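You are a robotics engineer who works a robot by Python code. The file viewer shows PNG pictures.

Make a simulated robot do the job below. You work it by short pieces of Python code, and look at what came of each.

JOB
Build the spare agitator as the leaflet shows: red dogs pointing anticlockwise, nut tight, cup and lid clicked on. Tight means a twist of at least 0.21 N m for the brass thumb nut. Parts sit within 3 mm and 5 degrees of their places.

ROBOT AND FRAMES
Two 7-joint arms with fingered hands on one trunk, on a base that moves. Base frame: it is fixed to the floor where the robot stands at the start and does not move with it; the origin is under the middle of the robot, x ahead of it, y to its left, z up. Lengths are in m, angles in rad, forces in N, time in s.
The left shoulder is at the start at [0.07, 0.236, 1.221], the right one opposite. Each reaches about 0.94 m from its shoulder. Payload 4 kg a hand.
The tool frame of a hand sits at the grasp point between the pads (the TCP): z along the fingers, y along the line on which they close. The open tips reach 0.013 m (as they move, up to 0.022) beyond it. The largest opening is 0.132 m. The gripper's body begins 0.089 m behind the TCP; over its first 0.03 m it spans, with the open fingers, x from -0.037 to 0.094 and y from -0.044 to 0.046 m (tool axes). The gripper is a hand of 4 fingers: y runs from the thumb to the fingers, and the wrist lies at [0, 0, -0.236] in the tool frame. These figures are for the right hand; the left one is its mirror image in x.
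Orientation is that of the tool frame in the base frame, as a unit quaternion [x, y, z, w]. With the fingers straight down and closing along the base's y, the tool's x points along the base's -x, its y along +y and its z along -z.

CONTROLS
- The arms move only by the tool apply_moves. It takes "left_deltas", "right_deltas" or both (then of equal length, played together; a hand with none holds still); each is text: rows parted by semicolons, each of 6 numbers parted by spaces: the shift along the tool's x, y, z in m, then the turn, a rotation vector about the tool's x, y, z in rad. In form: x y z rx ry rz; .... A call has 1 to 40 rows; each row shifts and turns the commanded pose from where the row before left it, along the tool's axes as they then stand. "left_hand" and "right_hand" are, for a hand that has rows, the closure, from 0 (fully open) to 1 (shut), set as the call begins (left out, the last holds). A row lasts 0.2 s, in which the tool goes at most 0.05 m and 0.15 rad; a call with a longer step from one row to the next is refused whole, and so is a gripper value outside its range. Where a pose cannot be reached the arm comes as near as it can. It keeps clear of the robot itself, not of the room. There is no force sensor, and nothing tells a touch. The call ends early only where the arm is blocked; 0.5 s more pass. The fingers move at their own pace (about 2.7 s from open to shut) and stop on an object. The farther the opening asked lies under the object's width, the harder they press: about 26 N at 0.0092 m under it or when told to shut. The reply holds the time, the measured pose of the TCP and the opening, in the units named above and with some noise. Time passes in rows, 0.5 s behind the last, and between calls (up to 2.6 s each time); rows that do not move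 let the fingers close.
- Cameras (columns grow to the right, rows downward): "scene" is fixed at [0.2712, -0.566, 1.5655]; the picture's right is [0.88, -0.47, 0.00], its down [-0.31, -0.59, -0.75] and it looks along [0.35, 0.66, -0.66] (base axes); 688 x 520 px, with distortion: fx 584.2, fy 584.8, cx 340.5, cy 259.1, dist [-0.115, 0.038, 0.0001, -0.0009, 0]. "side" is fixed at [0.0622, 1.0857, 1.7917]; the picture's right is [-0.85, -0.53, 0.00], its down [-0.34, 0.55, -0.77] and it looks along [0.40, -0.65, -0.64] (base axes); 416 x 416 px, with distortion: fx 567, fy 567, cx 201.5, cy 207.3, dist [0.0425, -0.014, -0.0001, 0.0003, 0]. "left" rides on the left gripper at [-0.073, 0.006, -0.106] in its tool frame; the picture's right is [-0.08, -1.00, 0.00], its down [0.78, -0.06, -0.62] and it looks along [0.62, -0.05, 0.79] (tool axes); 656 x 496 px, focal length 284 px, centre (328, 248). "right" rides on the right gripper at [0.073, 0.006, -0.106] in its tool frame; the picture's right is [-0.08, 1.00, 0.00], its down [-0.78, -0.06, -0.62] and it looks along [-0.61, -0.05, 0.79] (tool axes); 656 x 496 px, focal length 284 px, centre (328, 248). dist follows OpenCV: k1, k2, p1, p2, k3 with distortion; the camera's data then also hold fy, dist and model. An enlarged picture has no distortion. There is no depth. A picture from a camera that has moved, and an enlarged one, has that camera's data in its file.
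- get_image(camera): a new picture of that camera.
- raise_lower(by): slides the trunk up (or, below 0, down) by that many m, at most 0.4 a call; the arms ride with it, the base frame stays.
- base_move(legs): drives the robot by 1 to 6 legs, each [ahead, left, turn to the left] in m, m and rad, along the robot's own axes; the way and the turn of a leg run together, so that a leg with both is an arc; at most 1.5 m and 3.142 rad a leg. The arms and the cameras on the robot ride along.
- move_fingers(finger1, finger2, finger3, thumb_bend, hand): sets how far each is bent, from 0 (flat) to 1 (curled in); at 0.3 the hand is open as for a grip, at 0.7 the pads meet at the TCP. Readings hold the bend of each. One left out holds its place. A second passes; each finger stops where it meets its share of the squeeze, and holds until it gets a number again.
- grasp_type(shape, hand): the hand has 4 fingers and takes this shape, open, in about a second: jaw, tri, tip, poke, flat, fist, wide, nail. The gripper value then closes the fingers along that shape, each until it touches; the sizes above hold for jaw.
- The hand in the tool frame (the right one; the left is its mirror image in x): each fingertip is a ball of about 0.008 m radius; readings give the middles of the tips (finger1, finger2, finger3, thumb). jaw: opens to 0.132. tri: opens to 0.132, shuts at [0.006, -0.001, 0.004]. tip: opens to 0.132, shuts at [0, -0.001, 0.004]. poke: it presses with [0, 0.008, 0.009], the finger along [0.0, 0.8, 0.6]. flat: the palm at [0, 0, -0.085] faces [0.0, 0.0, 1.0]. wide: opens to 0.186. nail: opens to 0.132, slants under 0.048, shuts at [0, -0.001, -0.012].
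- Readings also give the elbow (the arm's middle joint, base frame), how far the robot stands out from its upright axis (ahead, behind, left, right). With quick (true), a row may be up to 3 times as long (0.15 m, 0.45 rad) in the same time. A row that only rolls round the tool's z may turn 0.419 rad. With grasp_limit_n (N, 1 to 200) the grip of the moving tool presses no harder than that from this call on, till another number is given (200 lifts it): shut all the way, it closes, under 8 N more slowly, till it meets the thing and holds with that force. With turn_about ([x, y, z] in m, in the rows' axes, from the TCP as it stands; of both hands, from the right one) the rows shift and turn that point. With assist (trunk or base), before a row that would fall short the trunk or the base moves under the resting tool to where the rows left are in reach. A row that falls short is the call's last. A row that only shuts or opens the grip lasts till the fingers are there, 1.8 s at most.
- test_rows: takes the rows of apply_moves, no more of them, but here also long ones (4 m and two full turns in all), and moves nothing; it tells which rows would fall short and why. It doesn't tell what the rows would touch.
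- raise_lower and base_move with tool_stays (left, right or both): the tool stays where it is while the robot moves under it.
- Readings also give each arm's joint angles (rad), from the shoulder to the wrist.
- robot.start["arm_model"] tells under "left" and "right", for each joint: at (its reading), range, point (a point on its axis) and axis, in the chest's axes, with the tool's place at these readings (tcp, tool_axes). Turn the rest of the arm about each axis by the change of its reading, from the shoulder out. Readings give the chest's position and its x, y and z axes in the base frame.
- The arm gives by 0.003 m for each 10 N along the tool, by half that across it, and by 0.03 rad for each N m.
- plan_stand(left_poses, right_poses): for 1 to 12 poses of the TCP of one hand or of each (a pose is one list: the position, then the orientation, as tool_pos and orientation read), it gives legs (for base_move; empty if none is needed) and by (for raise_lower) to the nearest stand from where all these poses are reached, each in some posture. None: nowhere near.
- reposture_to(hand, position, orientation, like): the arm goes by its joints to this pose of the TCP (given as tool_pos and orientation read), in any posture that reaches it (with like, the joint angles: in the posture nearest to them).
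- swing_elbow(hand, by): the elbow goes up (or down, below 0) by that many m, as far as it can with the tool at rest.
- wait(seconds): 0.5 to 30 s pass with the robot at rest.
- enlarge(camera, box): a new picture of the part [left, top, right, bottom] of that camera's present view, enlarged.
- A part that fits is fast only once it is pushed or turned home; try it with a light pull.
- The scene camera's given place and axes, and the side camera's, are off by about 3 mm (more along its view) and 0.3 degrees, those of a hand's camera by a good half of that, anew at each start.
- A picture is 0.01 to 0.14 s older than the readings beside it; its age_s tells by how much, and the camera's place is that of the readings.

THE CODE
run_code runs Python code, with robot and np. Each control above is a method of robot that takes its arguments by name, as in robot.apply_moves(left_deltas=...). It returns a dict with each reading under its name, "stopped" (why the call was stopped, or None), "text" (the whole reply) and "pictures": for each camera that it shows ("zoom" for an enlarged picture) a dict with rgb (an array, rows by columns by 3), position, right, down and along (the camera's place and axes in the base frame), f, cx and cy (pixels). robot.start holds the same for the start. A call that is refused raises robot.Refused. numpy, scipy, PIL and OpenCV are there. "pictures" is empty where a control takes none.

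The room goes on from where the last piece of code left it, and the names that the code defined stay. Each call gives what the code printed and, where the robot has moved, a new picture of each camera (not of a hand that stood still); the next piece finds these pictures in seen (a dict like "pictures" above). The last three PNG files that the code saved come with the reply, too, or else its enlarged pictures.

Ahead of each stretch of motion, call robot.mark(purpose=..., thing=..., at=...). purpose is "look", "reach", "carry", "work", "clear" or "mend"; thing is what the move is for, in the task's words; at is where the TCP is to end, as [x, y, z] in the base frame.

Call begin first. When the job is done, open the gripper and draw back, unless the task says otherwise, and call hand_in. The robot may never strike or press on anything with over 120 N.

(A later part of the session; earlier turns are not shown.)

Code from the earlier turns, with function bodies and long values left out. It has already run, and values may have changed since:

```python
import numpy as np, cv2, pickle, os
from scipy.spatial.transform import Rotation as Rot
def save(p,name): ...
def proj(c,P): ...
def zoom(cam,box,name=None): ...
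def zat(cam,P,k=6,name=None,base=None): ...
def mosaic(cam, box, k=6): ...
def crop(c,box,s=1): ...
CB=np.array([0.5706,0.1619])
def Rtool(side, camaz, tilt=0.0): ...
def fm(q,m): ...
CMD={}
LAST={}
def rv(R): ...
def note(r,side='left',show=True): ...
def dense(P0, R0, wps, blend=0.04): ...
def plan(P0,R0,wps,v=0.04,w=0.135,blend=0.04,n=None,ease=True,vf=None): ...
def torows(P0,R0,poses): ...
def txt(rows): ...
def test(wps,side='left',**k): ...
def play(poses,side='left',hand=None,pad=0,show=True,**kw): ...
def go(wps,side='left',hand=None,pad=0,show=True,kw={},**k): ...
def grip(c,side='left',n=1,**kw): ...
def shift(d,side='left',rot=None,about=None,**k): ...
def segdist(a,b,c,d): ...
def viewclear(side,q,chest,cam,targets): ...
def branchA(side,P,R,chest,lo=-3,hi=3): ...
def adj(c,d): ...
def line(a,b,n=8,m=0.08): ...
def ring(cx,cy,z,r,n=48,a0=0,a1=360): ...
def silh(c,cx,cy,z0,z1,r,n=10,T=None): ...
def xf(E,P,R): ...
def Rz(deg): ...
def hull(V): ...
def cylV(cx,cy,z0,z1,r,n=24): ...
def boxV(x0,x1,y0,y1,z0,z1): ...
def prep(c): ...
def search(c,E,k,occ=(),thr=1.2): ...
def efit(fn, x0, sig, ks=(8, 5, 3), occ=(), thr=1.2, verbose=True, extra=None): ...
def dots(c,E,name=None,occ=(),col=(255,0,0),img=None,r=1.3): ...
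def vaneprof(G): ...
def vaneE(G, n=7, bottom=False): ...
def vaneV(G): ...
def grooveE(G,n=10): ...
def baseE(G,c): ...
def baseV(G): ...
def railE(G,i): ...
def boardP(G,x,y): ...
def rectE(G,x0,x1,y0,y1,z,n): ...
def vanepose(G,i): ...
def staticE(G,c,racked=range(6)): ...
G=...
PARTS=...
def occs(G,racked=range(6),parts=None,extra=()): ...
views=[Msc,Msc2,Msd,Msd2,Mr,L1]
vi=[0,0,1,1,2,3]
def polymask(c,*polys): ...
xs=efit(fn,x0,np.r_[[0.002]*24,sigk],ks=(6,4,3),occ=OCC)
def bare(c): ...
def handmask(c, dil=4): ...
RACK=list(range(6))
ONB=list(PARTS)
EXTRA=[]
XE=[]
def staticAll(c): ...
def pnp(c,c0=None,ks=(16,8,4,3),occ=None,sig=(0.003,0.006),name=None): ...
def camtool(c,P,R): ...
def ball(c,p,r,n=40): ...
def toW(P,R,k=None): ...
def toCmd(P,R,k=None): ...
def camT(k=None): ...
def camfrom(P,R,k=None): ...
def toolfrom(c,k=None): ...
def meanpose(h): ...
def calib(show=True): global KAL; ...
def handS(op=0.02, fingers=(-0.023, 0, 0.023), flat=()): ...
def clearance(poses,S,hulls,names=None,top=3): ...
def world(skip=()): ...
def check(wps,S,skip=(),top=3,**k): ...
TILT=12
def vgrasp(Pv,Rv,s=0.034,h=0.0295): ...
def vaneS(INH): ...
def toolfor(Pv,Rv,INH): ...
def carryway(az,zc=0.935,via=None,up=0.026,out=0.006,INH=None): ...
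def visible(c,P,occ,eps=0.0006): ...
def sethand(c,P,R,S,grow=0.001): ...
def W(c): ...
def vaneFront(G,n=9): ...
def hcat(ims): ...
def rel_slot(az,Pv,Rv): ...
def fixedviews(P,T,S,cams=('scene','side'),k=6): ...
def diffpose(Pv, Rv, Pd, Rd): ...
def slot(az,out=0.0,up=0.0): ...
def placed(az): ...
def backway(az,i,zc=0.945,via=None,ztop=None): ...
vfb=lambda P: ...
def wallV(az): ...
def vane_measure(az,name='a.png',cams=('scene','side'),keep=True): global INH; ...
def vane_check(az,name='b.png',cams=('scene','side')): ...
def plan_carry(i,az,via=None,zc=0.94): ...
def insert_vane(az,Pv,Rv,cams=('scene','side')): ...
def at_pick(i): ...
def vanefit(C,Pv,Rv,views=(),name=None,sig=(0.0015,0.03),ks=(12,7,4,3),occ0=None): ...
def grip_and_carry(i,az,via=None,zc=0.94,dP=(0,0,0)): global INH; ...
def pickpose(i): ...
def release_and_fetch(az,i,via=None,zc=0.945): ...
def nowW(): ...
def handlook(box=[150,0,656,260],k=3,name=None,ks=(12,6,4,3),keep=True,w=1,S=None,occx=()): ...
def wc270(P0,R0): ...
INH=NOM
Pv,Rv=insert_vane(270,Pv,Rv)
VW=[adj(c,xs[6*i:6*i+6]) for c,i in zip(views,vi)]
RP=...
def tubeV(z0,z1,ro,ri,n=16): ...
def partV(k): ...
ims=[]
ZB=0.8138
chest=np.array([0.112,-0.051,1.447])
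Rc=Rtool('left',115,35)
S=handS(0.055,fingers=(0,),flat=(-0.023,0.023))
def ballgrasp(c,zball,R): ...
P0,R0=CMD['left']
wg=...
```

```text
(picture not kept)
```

```python
for az in (120,125,130):
    Rc=Rtool('left',az,35)
    print(az,clearance([(ballgrasp(RP['grey']['c'],z,Rc),Rc) for z in (0.829,0.85,0.87)],handS(0.075,fingers=(0,),flat=(-0.023,0.023)),*world(('grey','table')),1))
Sb_=S[S[:,2]<-0.06]
print(*clearance([(ballgrasp(CB,z,Rc),Rc) for z in np.arange(0.931,1.1,0.005)],Sb_,*world(),3),sep='\n')
Rc=Rtool('left',126,35)
P,R=CMD['left']
robot.mark(purpose='clear',thing='last vane in its groove',at=(P+[0,-0.025,0.085]).tolist())
play([(P+[0,0,0.0015],R)]*2,hand=0.81,show=False)
wg=[(P+[0,-0.025,0.085],Rtool('left',262,TILT),0.03),(np.array([0.63,0.0,0.98]),Rtool('left',195,22),0.06),(ballgrasp(RP['grey']['c'],0.935,Rc),Rc)]
robot.mark(purpose='reach',thing='grey collar',at=ballgrasp(RP['grey']['c'],0.829,Rc).tolist())
r=go(wg,vf=vfb,w=0.148)
r=robot.grasp_type(shape='tip',hand='left'); note(r); print(r['left_fingertips'],r['left_bend'])
vane_check(270)
```

```text
120 [(6.5, 'cup', 'row', 0, [-0.023, 0.07, -0.049, 0.011])]
125 [(5.0, 'cup', 'row', 0, [-0.018, 0.025, -0.125, 0.021])]
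130 [(2.2, 'cup', 'row', 0, [-0.018, 0.025, -0.125, 0.021])]
(8.3, 'post', 'row', 0, [0.018, 0.0, -0.106, 0.021])
(17.6, 'bolt', 'row', 0, [0.047, -0.005, -0.122, 0.013])
(47.4, 'hub', 'row', 0, [-0.023, 0.056, -0.064, 0.011])
t 142.3 stopped None pos [ 0.7094 -0.1209  0.9399] err mm [ 3.  -1.2  0.8] mrad [ 2.  1. -2.] grip 0.0251 q [ 1.39  0.22 -2.16  1.39 -0.32 -0.21  0.17] chest [0.1122, -0.052, 1.4497]
t 143.2 stopped None pos [ 0.7089 -0.1208  0.9402] err mm [ 2.5 -1.1  1.1] mrad [ 3. -1.  1.] grip 0.1318 q [ 1.39  0.22 -2.16  1.39 -0.32 -0.21  0.18] chest [0.1121, -0.0522, 1.4497]
[[-0.0225, 0.0924, -0.0053], [-0.0006, 0.0724, 0.0062], [0.0234, 0.0929, -0.004], [-0.0002, -0.0716, 0.0052]] [0.12, 0.31, 0.12, 0.32]
edge fit: [(128, 0.35), (73, 0.35)]
inner corner (out,side,up) mm [-0.46  0.04  0.11] outer [-0.46 -0.1   0.3 ] rot deg (roll,pitch,yaw) [ 0.08 -0.17 -0.13] sd [0.19 0.1  0.16 4.56 5.68 3.84]
at 143 s; pictures: scene, left, side, b.png
```

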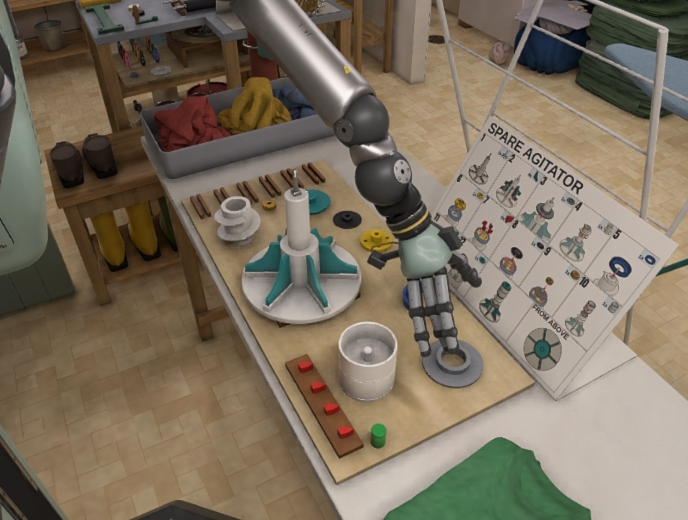

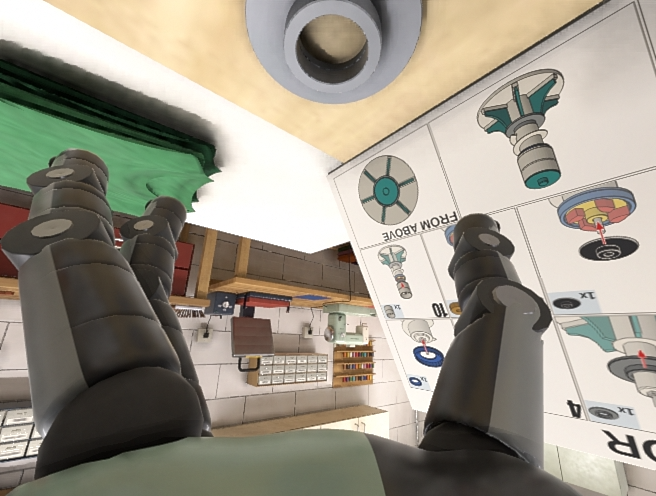

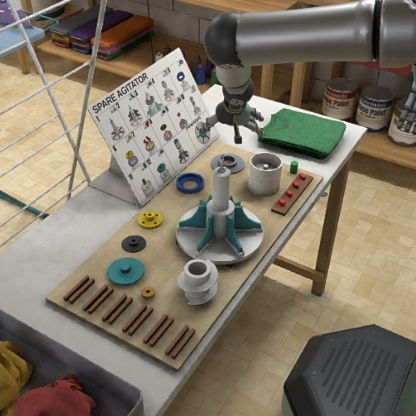

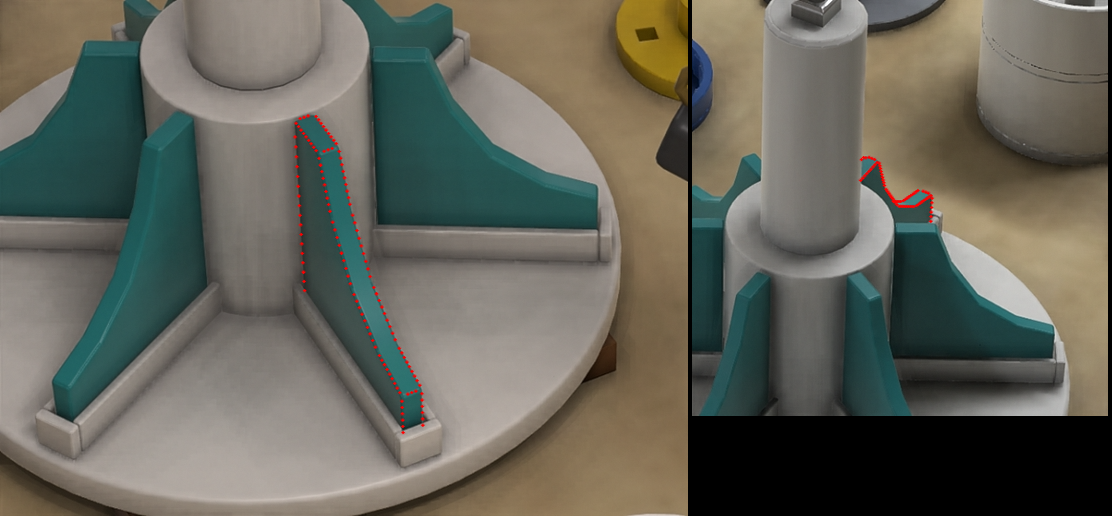

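```python
z=zoom('left',[530,170,656,275]); save(np.asarray(z['rgb'])[::-1,::-1],'a.png')
Rc=Rtool('left',119,35)
Pg=toCmd(ballgrasp(RP['grey']['c'],ZB+0.0155,Rc),Rc)[0]
r=go([(Pg+[-0.002,0,0.045],Rc)],hand=0.44,n=6); print(r['left_fingertips'],r['left_bend'])
```

```text
t 144.9 stopped None pos [ 0.7055 -0.1196  0.8779] err mm [0.2 0.  0.2] mrad [ 1. -2.  6.] grip 0.0711 q [ 1.25  0.18 -2.17  1.19 -0.25 -0.07 -0.02] chest [0.113, -0.0526, 1.4464]
[[-0.0227, 0.1004, -0.0109], [0.0, 0.039, 0.0046], [0.0235, 0.102, -0.0122], [0.0003, -0.0493, 0.0041]] [0.04, 0.51, 0.02, 0.46]
at 145 s; pictures: scene, left, side, a.png
```

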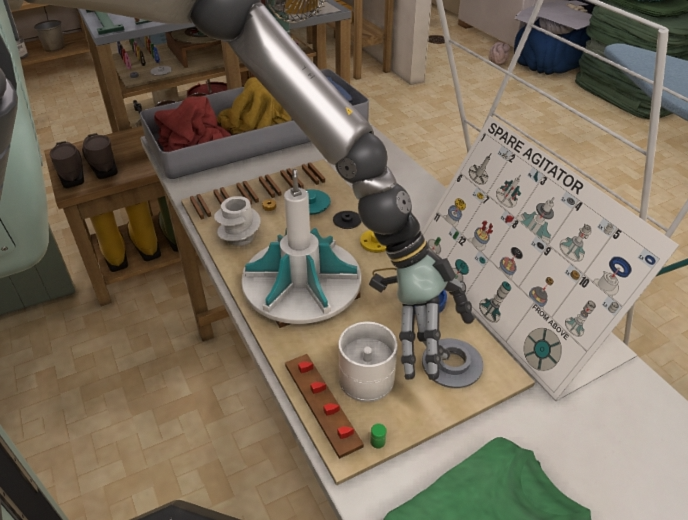

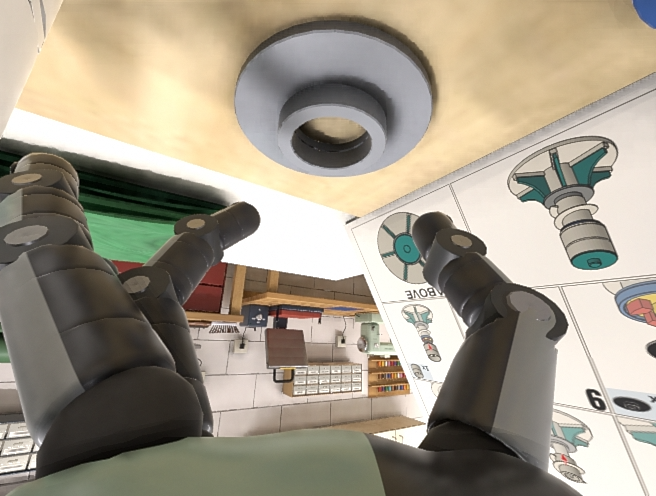

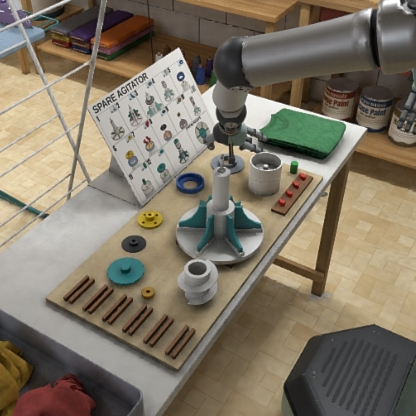

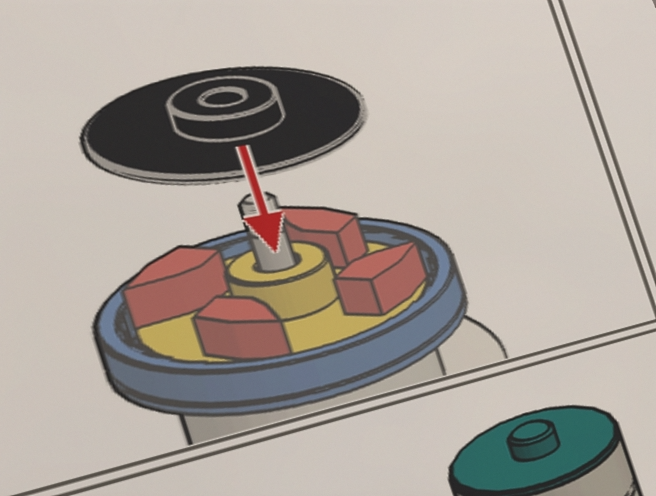

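```python
lib7=r'''
def partE(k,c=None,T=None,dens=1):
    p=RP[k]; E=[ring(0,0,z,r,int(dens*(60 if r>0.015 else 30))) for z,r in p['rings']]
    if c is not None:
        for z0,z1,r in p['cyl']:
            if z1-z0>0.007 and k!='nut': E.append(silh(c,0,0,z0,z1,r,max(4,int((z1-z0)/0.004)),T))
    if 'xE' in p: E.append(p['xE'])
    E=np.vstack(E); return E if T is None else xf(E,*T)
def boardT(k): return np.r_[RP[k]['c'],ZB],Rz(RP[k].get('yaw',0))
ONPOST={}
def stillT():
    d={k:boardT(k) for k in ONB if k in RP}; d.update(ONPOST); return d
def staticAll(c): return np.vstack([staticE(G,c,RACK)]+XE+[partE(k,c,T) for k,T in stillT().items()])
def partH(k,T):
    V=partV(k)+([cylV(0,0,0.008,0.066,0.04)] if k=='auger' else []); return [hull(xf(v,*T)) for v in V]
def occs(G,racked=(),parts=None,extra=()):
    H=[hull(v) for v in baseV(G)+list(extra)]
    for k,T in stillT().items(): H+=partH(k,T)
    return H
def partfit(k,T,cams,name=None,sig=(0.002,0.03),ks=(14,8,4,3),yawsig=1e-5,half=None,occ0=None):
    mid=np.array([0,0,RP[k]['cyl'][-1][1]*0.7]); P0,R0=T
    def pose(x):
        R=Rot.from_rotvec(x[3:]).as_matrix()@R0; return P0+R0@mid+x[:3]-R@mid,R
    o0=occs(G,RACK,ONB,EXTRA) if occ0 is None else occ0; x=np.zeros(6); S=[sig[0]]*3+[sig[1]]*2+[yawsig]
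    for kk in (ks[:2],ks[2:]):
        oc=partH(k,pose(x))+o0
        x=efit(lambda x:[(c,partE(k,c,pose(x))) for c in cams],x,S,kk,oc,verbose=kk==ks[2:])
    T=pose(x)
    if name:
        ims=[]
        for c in cams:
            u=proj(c,T[0]+T[1]@mid)[0]; h=(half or max(r for _,r in RP[k]['rings'])*1.35+0.012)*c['f']/np.linalg.norm(T[0]-c['position'])
            cc=crop(c,[u[0]-h,u[1]-h,u[0]+h,u[1]+h],250/h); ims.append(dots(cc,partE(k,c,T),None,oc,r=1.0))
        save(hcat(ims),name)
    return T
def rel_post(T,z=0.0):
    a=T[1][:,2]; p=T[0]+a*z
    print('axis at its foot rel post mm',((p[:2]-[G['cx'],G['cy']])*1000).round(2),'z',p[2].round(4),'lean deg (x,y)',np.degrees(a[:2]).round(2),'yaw',np.degrees(np.arctan2(T[1][1,0],T[1][0,0])).round(1),'sd',(efit.sd*1000).round(2))
def handNow(pad=0.0):
    F=np.array(LAST['left_fingertips']); S=[]
    def chain(x,pts,rs):
        for (a,ra),(b_,rb) in zip(zip(pts[:-1],rs[:-1]),zip(pts[1:],rs[1:])):
            for t in np.linspace(0,1,5): S.append([x,a[0]+(b_[0]-a[0])*t,a[1]+(b_[1]-a[1])*t,ra+(rb-ra)*t])
    for i,f in enumerate(F):
        ty=abs(f[1]) if (f[1]>0)==(i<3) else -abs(f[1]); sg=1 if i<3 else -1
        if i<3:
            k=[0.0075,0.0215,0.074,0.102]; m=(np.interp(ty,k,[0.044,0.049,0.057,0.066]),np.interp(ty,k,[-0.042,-0.045,-0.05,-0.056])); d=(np.interp(ty,k,[0.027,0.037,0.068,0.088]),f[2]-np.interp(ty,k,[0.0165,0.0195,0.0245,0.021]))
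            chain(f[0],[(0.028,-0.09),m,d,(ty,f[2])],[0.011,0.0115,0.01,0.0085])
        else:
            k=[0.0116,0.024,0.076]; m=(-np.interp(ty,k,[0.046,0.052,0.06]),np.interp(ty,k,[-0.041,-0.043,-0.046])); d=(-np.interp(ty,k,[0.023,0.032,0.073]),f[2]-0.02)
            chain(f[0],[(-0.028,-0.09),m,d,(-ty,f[2])],[0.013,0.013,0.011,0.0098])
    B=handS(0.01); return np.vstack([S,B[60:]])
'''
open('lib7.py','w').write(lib7); exec(lib7)
for k in RP: PARTS[k]=(*RP[k]['c'],)+PARTS[k][2:]
C=handlook([0,0,656,230],S=handNow(),name='a.png',w=0.5)
Pg=ballgrasp(RP['grey']['c'],ZB+0.0155,Rc)+0.003*Rc[:,1]
print(*clearance([(Pg+[0,0,z],Rc) for z in (0,0.01,0.02,0.03)],handNow(),*world(),4),sep='\n')
print(handNow()[:,:].shape,LAST['left_fingertips'])
```

```text
edge fit: [(163, 0.39)]
pnp corr [0.3215 1.1402 1.6079] [ 5.0295 -0.8296 -0.7334] sd [0.27 0.19 0.21 1.23 1.15 1.8 ]
tool in W [ 0.7052 -0.1182  0.8797] off cmd mm [0.4 1.3 1.3] mrad [ 5.8 -2.1  3.2]
(2.1, 'grey', 'row', 0, [0.0, -0.049, 0.004, 0.01])
(4.4, 'cup', 'row', 0, [-0.023, 0.065, -0.056, 0.012])
(7.4, 'table', 'row', 0, [0.0, -0.049, 0.004, 0.01])
(38.4, 'blue', 'row', 0, [0.0, -0.049, -0.056, 0.013])
(88, 4) [[-0.0227, 0.1004, -0.0109], [0.0, 0.039, 0.0046], [0.0235, 0.102, -0.0122], [0.0003, -0.0493, 0.0041]]
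at 145 s; pictures: a.png
```

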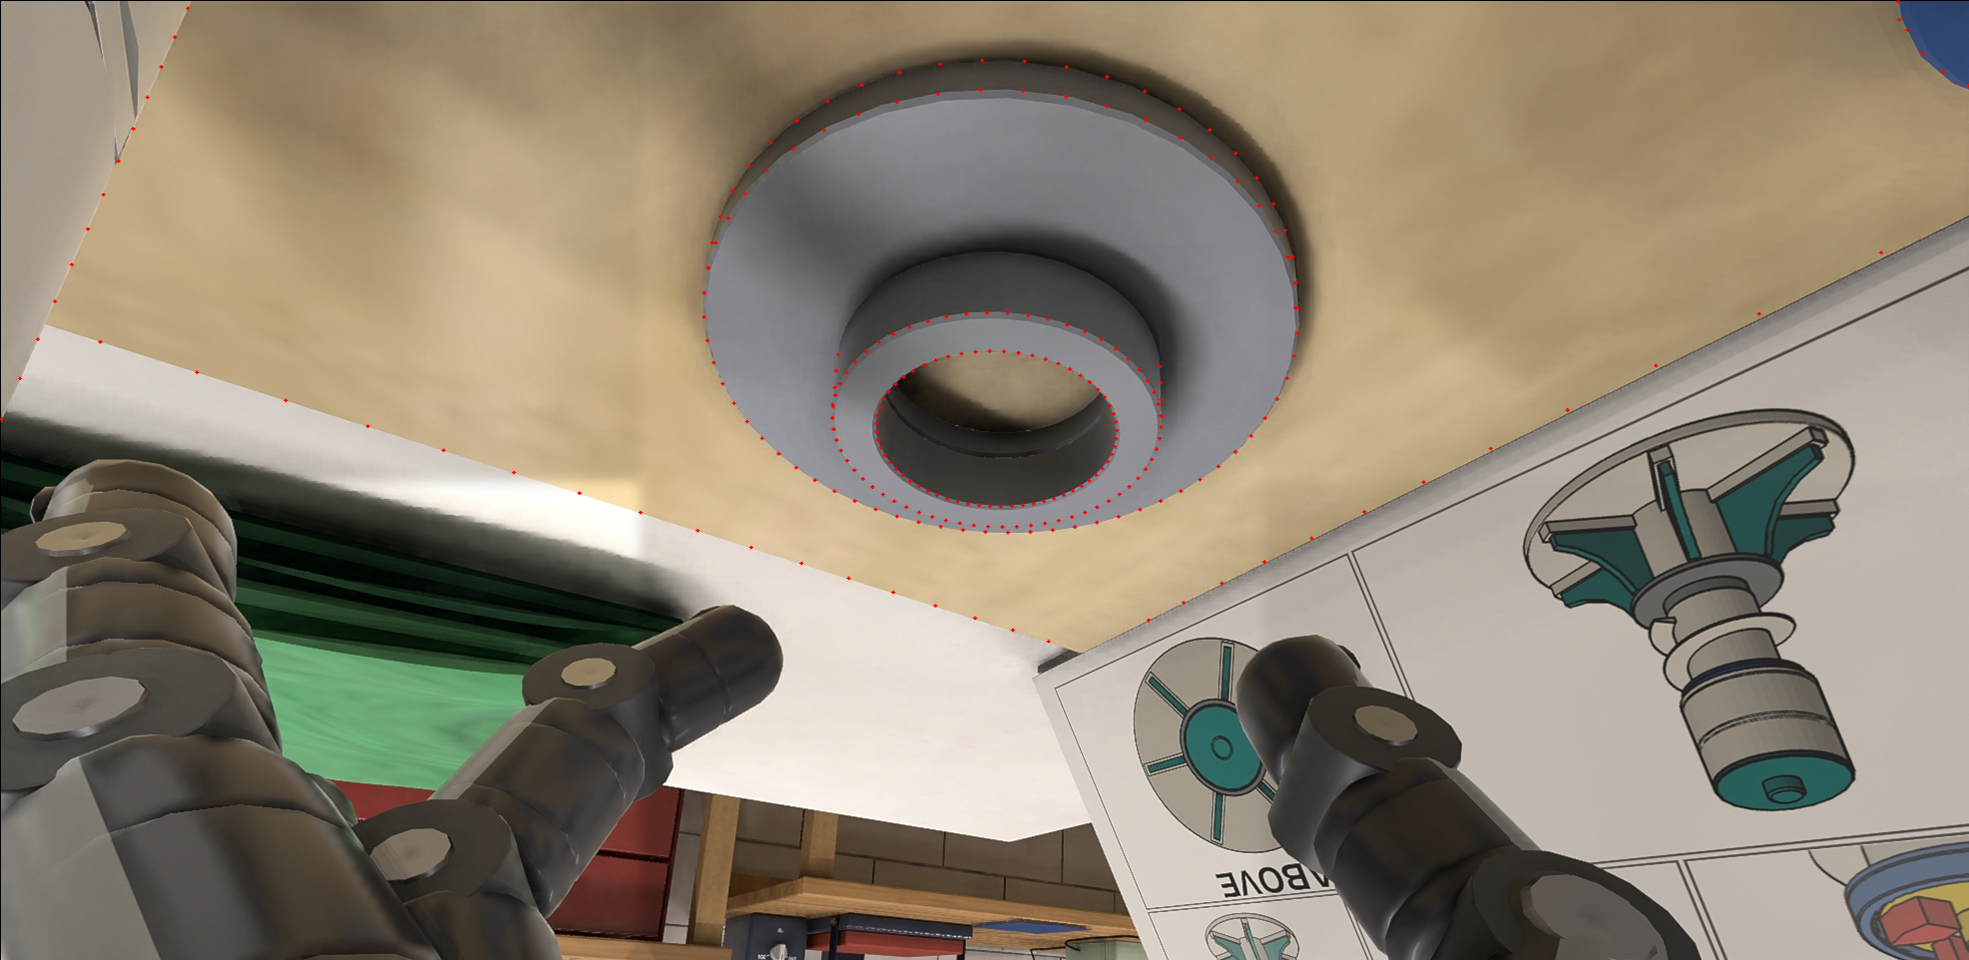

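```python
def cmd_for(Pw,Rw,C):
    # command for a tool pose in the model frame, using the offset seen at the present pose
    Pt,Rt=toolfrom(C); P,R=CMD['left']; return P+(Pw-Pt),toCmd(Pw,Rw)[1]
Rc=Rtool('left',121,35)
Pg=ballgrasp(RP['grey']['c'],ZB+0.0155,Rc)+0.002*Rc[:,1]
w=cmd_for(Pg,Rc,C)
r=go([w],v=0.013); print(r['left_fingertips'])
C=handlook([0,0,656,300],S=handNow(),keep=False); print('to wanted',((Pg-toolfrom(C)[0])*1000).round(1))
z=zat('scene',Pg+[-0.03,0,0.02],k=4,name='a.png')
```

```text
t 146.5 stopped None pos [ 0.7058 -0.1219  0.8318] err mm [0.8 0.2 0.5] mrad [ 2. -1. -3.] grip 0.0732 q [ 1.14  0.11 -2.17  1.01 -0.2  -0.04 -0.05] chest [0.1129, -0.0528, 1.4464]
[[-0.0233, 0.1034, -0.0116], [0.0, 0.0452, 0.0054], [0.0235, 0.102, -0.0122], [-0.0003, -0.0469, 0.0026]]
edge fit: [(104, 0.44)]
pnp corr [0.7695 0.9342 1.6588] [ 3.4407  0.4374 -0.1034] sd [0.29 0.17 0.18 1.39 1.57 2.44]
tool in W [ 0.7058 -0.1208  0.8337] off cmd mm [1.4 1.2 1.7] mrad [ 5.1 -0.3 -2. ]
to wanted [-0.9  0.1 -0.3]
at 147 s; pictures: scene, left, side, a.png
```

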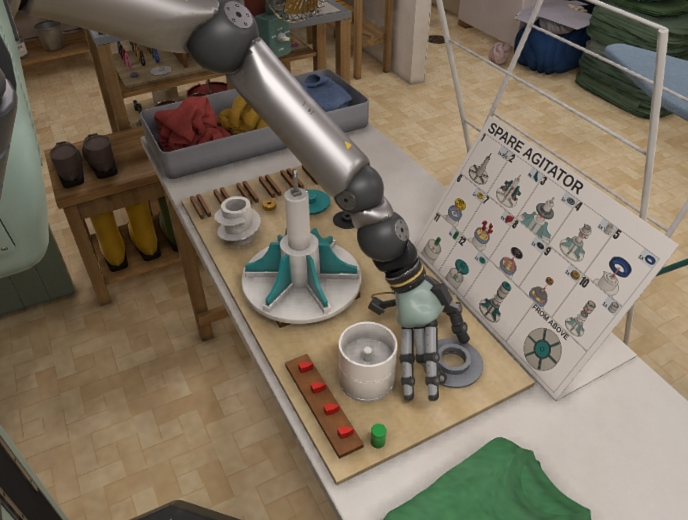

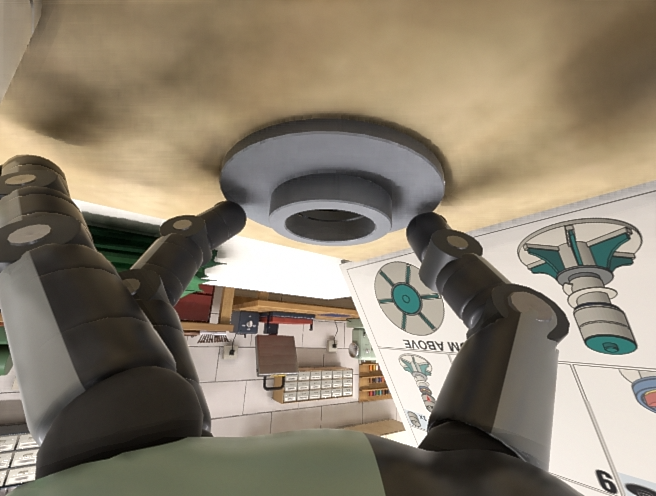

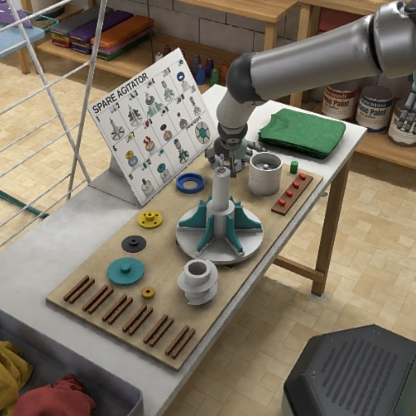

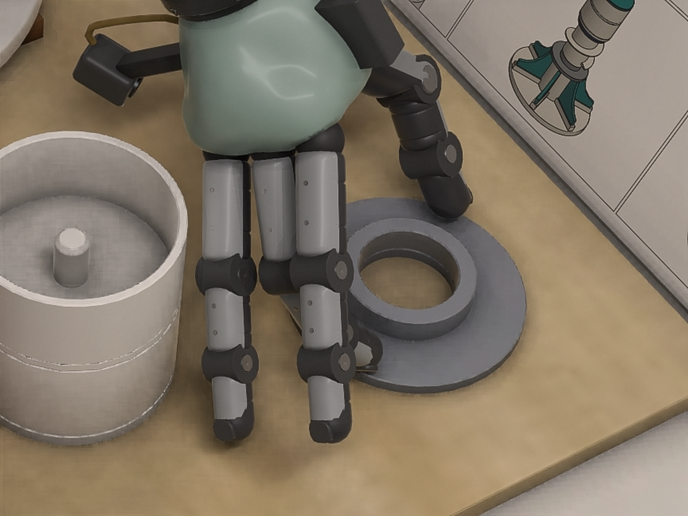

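```python
P,R=CMD['left']
r=play([(P-0.0008*R[:,1],R)],hand=1.0,pad=4,grasp_limit_n=15); print(r['left_fingertips'])
def hold(k):
    if k in ONB: ONB.remove(k)
    if k=='auger' and 'aug2' in ONB: ONB.remove('aug2')
hold('grey')
def part_measure(k,T0=None,box=[150,0,520,330],cams=('scene','side'),name='a.png',usepnp=True,keep=False,**kw):
    global INH
    Tt=nowW(); S=handNow()
    T0=T0 if T0 is not None else (Tt[0]+Tt[1]@INH[0],Tt[1]@INH[1])
    if usepnp: C=handlook(box,S=S,keep=keep,occx=[xf(v*[1.05,1.05,1],*T0) for v in partV(k)]); Tt=toolfrom(C)
    else:
        L=mosaic('left',box,k=3); prep(L); C={**L,**camfrom(*Tt)}
    C=dict(C); C['mask']=None; sethand(C,*Tt,S,0.001)
    V=fixedviews(T0[0]+T0[1][:,2]*0.01,Tt,S,cams)
    T=partfit(k,T0,[C]+V,name,**kw); INH=(Tt[1].T@(T[0]-Tt[0]),Tt[1].T@T[1]); part_measure.views=[C]+V
    return T
T=part_measure('grey',boardT('grey'),usepnp=False,cams=('scene',)); print(T[0]-boardT('grey')[0],np.degrees(T[1][:2,2]),INH[0])
```

```text
t 148.4 stopped None pos [ 0.7071 -0.1224  0.8322] err mm [ 1.4 -0.8  0.9] mrad [ 2. -1. -1.] grip 0.049 q [ 1.14  0.11 -2.17  1.01 -0.2  -0.04 -0.05] chest [0.1129, -0.0527, 1.4464]
[[-0.0239, 0.0941, -0.0045], [-0.0008, 0.0322, 0.005], [0.0232, 0.0929, -0.0053], [-0.0003, -0.0338, 0.0035]]
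edge fit: [(124, 1.29), (139, 0.34)]
[-0.0006 -0.0001  0.    ] [ 0.1987 -0.1536] [-0.0103 -0.0011  0.0159]
at 148 s; pictures: scene, left, side, a.png
```

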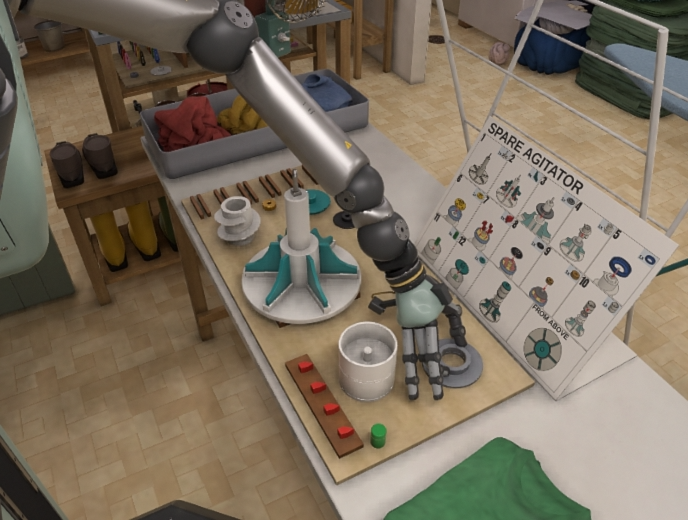

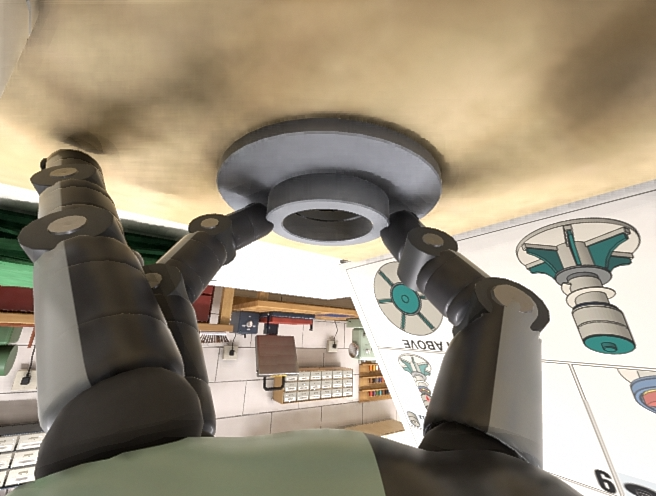

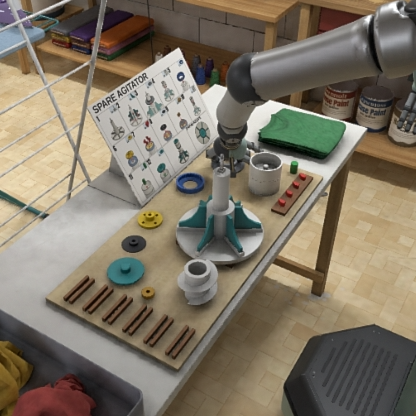

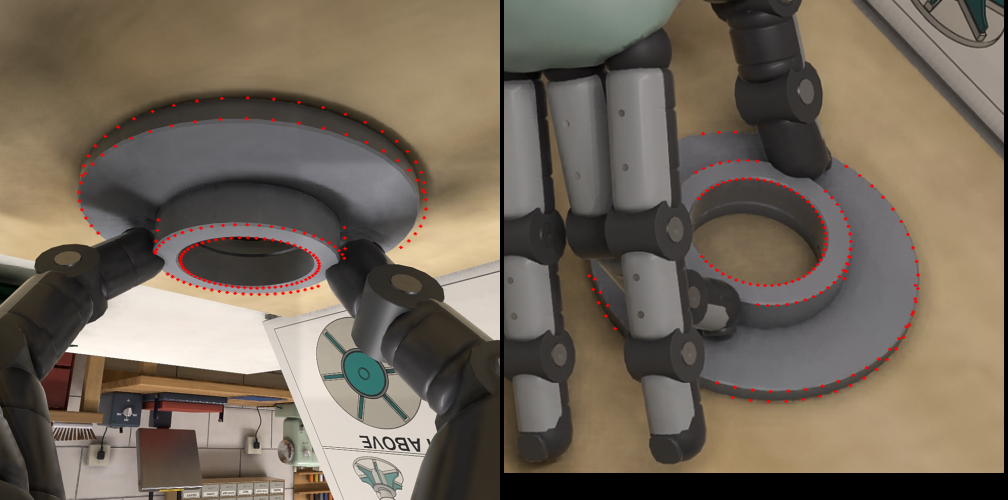

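```python
def partS(k,INH):
    S=[]
    for z0,z1,r in RP[k]['cyl']:
        r=r if k!='auger' else 0.045
        for z in np.linspace(z0+0.002,z1-0.002,max(1,int((z1-z0)/0.015)+1)): S.append(ring(0,0,z,r-0.002,20)[:,:3])
    S=np.vstack(S); return np.c_[xf(S,*INH),np.full(len(S),0.002)]
def over(z,R,c=None):
    # tool command that puts the held part's foot on the post's axis at height z, tool turned as R
    return toCmd(np.r_[(G['cx'],G['cy']) if c is None else c,z]-R@INH[0],R)
P0,R0=CMD['left']; Rw=toW(P0,R0)[1]
wc=[(P0+[0.002,0,0.10],R0,0.05),(np.array([0.665,-0.02,1.105]),R0,0.08),(*over(1.09,Rw),0.015),over(1.031,Rw)]
vfc=lambda P:0.015 if P[2]<0.86 else (0.04 if np.hypot(*(P[:2]-CB))>0.03 else 0.018)
p=check(wc,np.vstack([handNow(),partS('grey',INH)]),skip=('table',),top=4,vf=vfc)
if 'every row is in reach' in test(wc+[over(0.915,Rw)])['text']:
    robot.mark(purpose='carry',thing='grey collar onto the post',at=over(0.9155,Rw)[0].tolist())
    r=play(p); T=part_measure('grey',box=[130,0,540,330],keep=True); rel_post(T); print(INH[0])
```

```text
clear
   (7.5, 'cup', 'row', 0, [-0.024, 0.063, -0.054, 0.012])
   (17.9, 'post', 'row', 68, [-0.001, 0.032, 0.005, 0.008])
   (18.7, 'bolt', 'row', 64, [-0.0, -0.034, 0.003, 0.01])
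   (40.4, 'blue', 'row', 0, [-0.0, -0.054, -0.044, 0.013])
19 rows; every row is in reach
left fingertips at the last pose, as now bent (base frame): [[0.478, 0.131, 0.925], [0.544, 0.142, 0.93], [0.499, 0.099, 0.95], [0.6, 0.177, 0.931]]
t 152.9 stopped None pos [0.5698 0.16   1.0509] err mm [ 0.3 -1.7  1.9] mrad [ 2.  3. -2.] grip 0.0485 q [ 1.61  1.25 -2.14  2.15 -0.51 -0.11 -0.32] chest [0.1115, -0.0508, 1.448]
edge fit: [(571, 0.39)]
pnp corr [0.7494 0.6011 0.3302] [ 3.5627 -0.2635  3.2576] sd [0.13 0.14 0.17 0.51 0.48 0.3 ]
tool in W [0.5706 0.1615 1.0514] off cmd mm [ 1.4 -0.4  1.5] mrad [5.  2.2 1.8]
edge fit: [(161, 0.98), (140, 0.47), (71, 0.72)]
axis at its foot rel post mm [ 0.94 -1.87] z 1.0316 lean deg (x,y) [ 0.44 -0.3 ] yaw -0.0 sd [0.06 0.06 0.04 1.7  1.9  0.01]
[-0.0098  0.      0.0173]
at 153 s; pictures: scene, left, side, a.png
```

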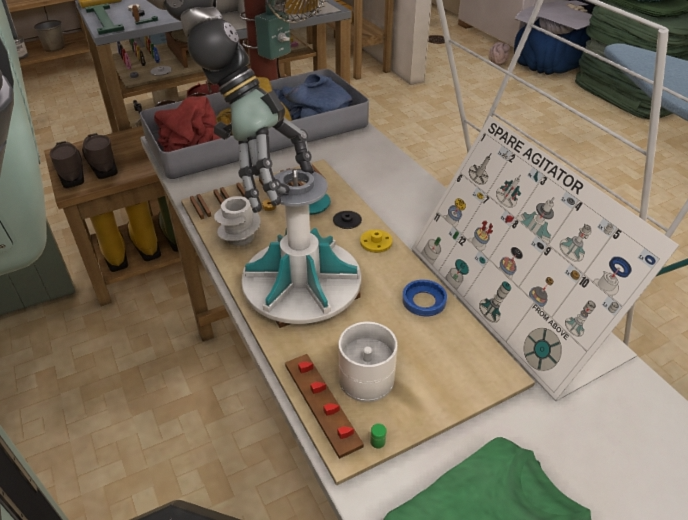

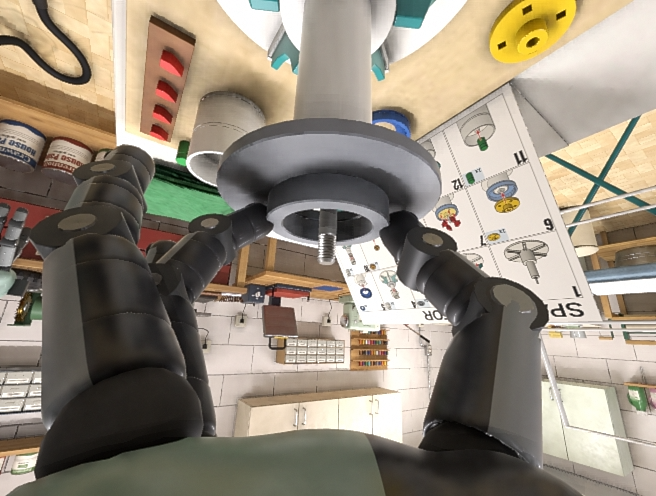

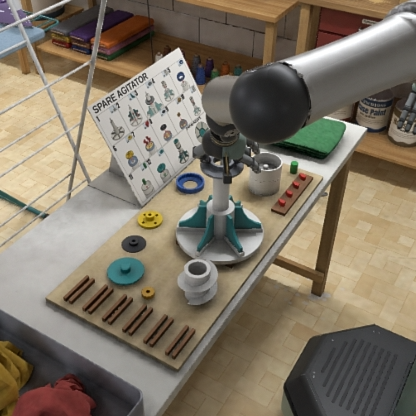

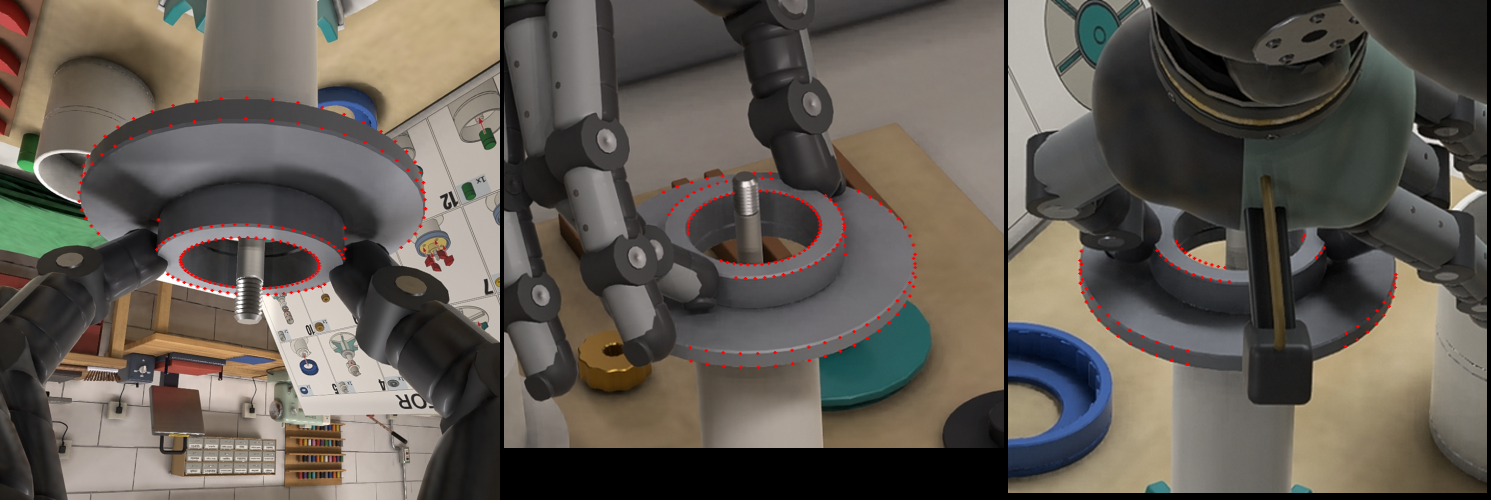

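```python
def align(T,z,level=1.0,c=None,yaw=0.0):
    a=T[1][:,2]; Q=Rot.from_rotvec([0,0,np.radians(yaw)]).as_matrix()@Rot.from_rotvec(level*np.cross(a,[0,0,1])).as_matrix()
    return diffpose(T[0],T[1],np.r_[(G['cx'],G['cy']) if c is None else c,z],Q@T[1])
r=go([align(T,1.0215)],v=0.005)
T=part_measure('grey',box=[130,0,540,330],keep=True); rel_post(T); print(INH[0])
```

```text
t 154.1 stopped None pos [0.5694 0.164  1.041 ] err mm [1.  0.3 2.1] mrad [ 6.  5. -2.] grip 0.0485 q [ 1.58  1.26 -2.14  2.13 -0.48 -0.11 -0.35] chest [0.1116, -0.0509, 1.448]
edge fit: [(586, 0.39)]
pnp corr [-0.0051 -0.7496  0.1079] [2.7778 0.5085 3.1667] sd [0.12 0.13 0.15 0.5  0.44 0.28]
tool in W [0.5693 0.1637 1.0413] off cmd mm [ 1.1 -0.2  1.5] mrad [6.9 3.8 2. ]
edge fit: [(161, 0.89), (137, 0.43), (72, 0.74)]
axis at its foot rel post mm [-0.19  0.19] z 1.0215 lean deg (x,y) [ 0.04 -0.06] yaw -0.2 sd [0.06 0.06 0.04 1.73 1.86 0.01]
[-0.0098 -0.      0.0173]
at 154 s; pictures: scene, left, side, a.png
```

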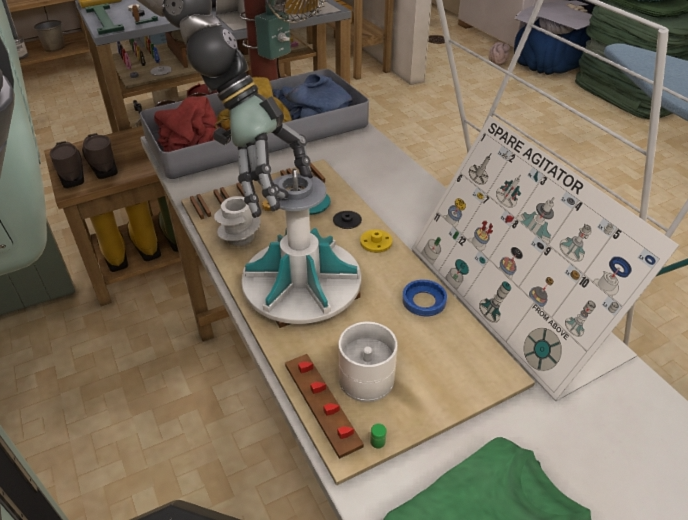

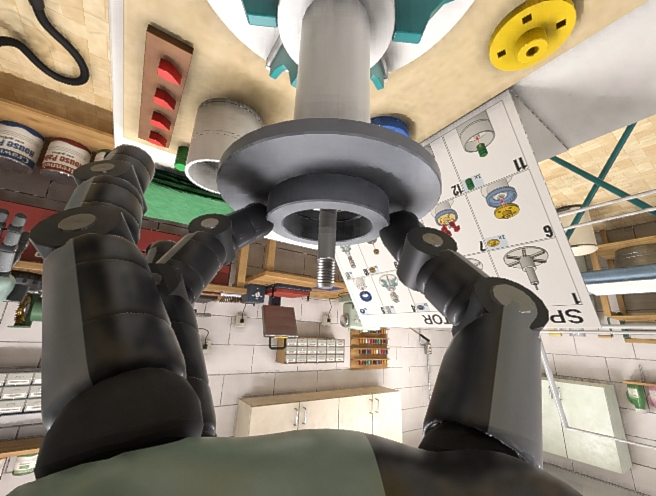

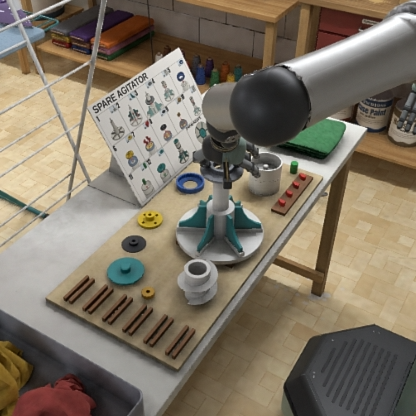

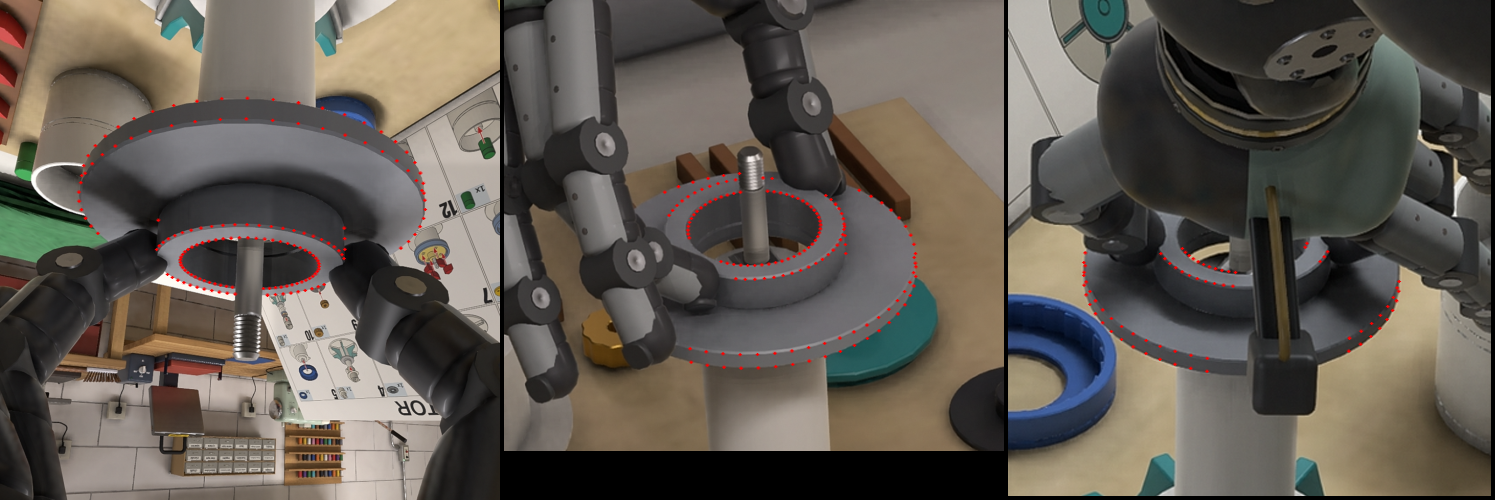

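```python
r=go([align(T,0.975)],vf=lambda P:0.004 if P[2]>1.027 else 0.009)
T=part_measure('grey',box=[130,0,540,400],keep=False); rel_post(T); print(INH[0])
```

```text
t 156.6 stopped None pos [0.5686 0.162  0.9941] err mm [ 0.1 -1.6  1.7] mrad [ 5. -0.  1.] grip 0.0485 q [ 1.44  1.2  -2.13  2.05 -0.36 -0.13 -0.42] chest [0.1118, -0.0499, 1.4448]
edge fit: [(574, 0.48)]
pnp corr [ 0.9719  1.0032 -0.3515] [-0.3118 -1.3614  1.2214] sd [0.09 0.1  0.12 0.46 0.37 0.28]
tool in W [0.5695 0.1636 0.9944] off cmd mm [ 1.2 -0.2  1.1] mrad [ 3.3 -1.5  2.2]
edge fit: [(113, 0.75), (102, 0.38), (62, 0.49)]
axis at its foot rel post mm [ 0.29 -0.23] z 0.9745 lean deg (x,y) [-0.35  0.22] yaw -0.3 sd [0.06 0.08 0.06 2.36 2.22 0.01]
[-0.0096 -0.0001  0.0176]
at 157 s; pictures: scene, left, side, a.png
```

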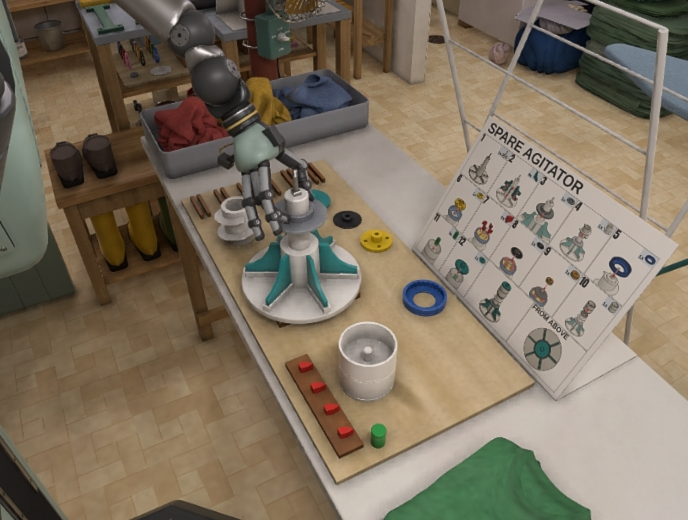

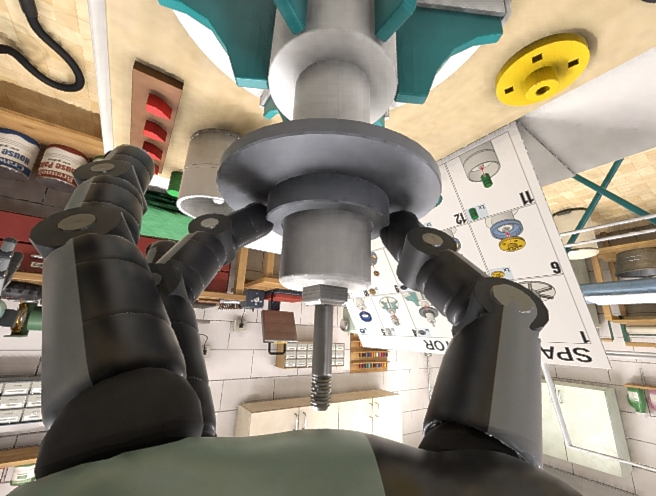

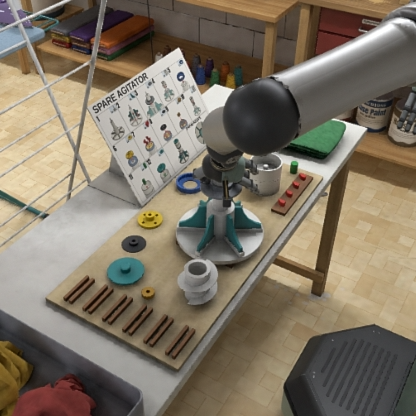

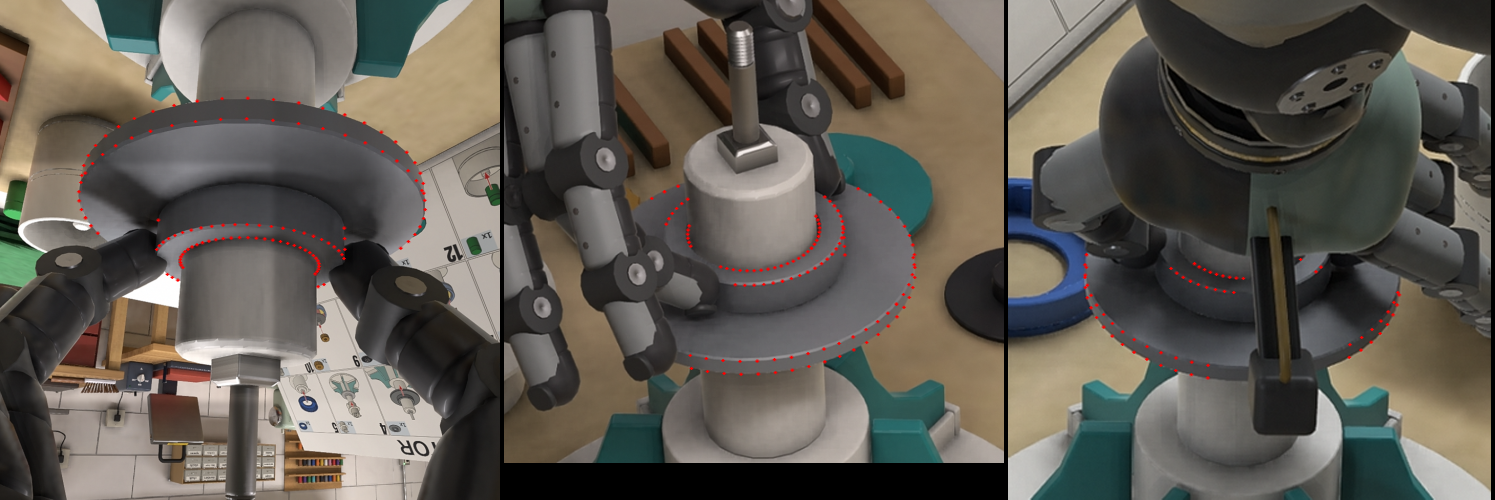

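```python
w=align(T,0.9145,level=0.5)
p=check([w],handNow(),top=3,vf=lambda P:0.012 if P[2]>0.945 else 0.005)
r=play(p)
T=part_measure('grey',box=[130,0,540,330],keep=False); rel_post(T); print(INH[0])
```

```text
clear
   (3.2, 'post', 'row', 7, [-0.0, -0.034, 0.003, 0.01])
   (4.8, 'hub', 'row', 7, [-0.001, 0.032, 0.005, 0.008])
   (5.4, 'set16', 'row', 7, [-0.001, 0.032, 0.005, 0.008])
t 158.7 stopped None pos [0.569  0.1635 0.9338] err mm [ 0.7 -0.2  1.4] mrad [ 0. -2. -2.] grip 0.0487 q [ 1.3   1.11 -2.14  1.91 -0.22 -0.12 -0.48] chest [0.112, -0.05, 1.4448]
edge fit: [(348, 0.63)]
pnp corr [ 0.42   -0.6482  0.593 ] [ 0.0972 -3.3147  3.7153] sd [0.1  0.11 0.12 0.56 0.47 0.34]
tool in W [0.5695 0.1633 0.9352] off cmd mm [ 1.5 -0.6  1.9] mrad [ 0.2 -4.9  2.2]
edge fit: [(110, 0.78), (106, 0.37), (52, 0.37)]
axis at its foot rel post mm [ 0.28 -0.4 ] z 0.9154 lean deg (x,y) [-0.28  0.19] yaw -0.5 sd [0.06 0.08 0.06 2.54 2.33 0.01]
[-0.0096 -0.0001  0.0174]
at 159 s; pictures: scene, left, side, a.png
```

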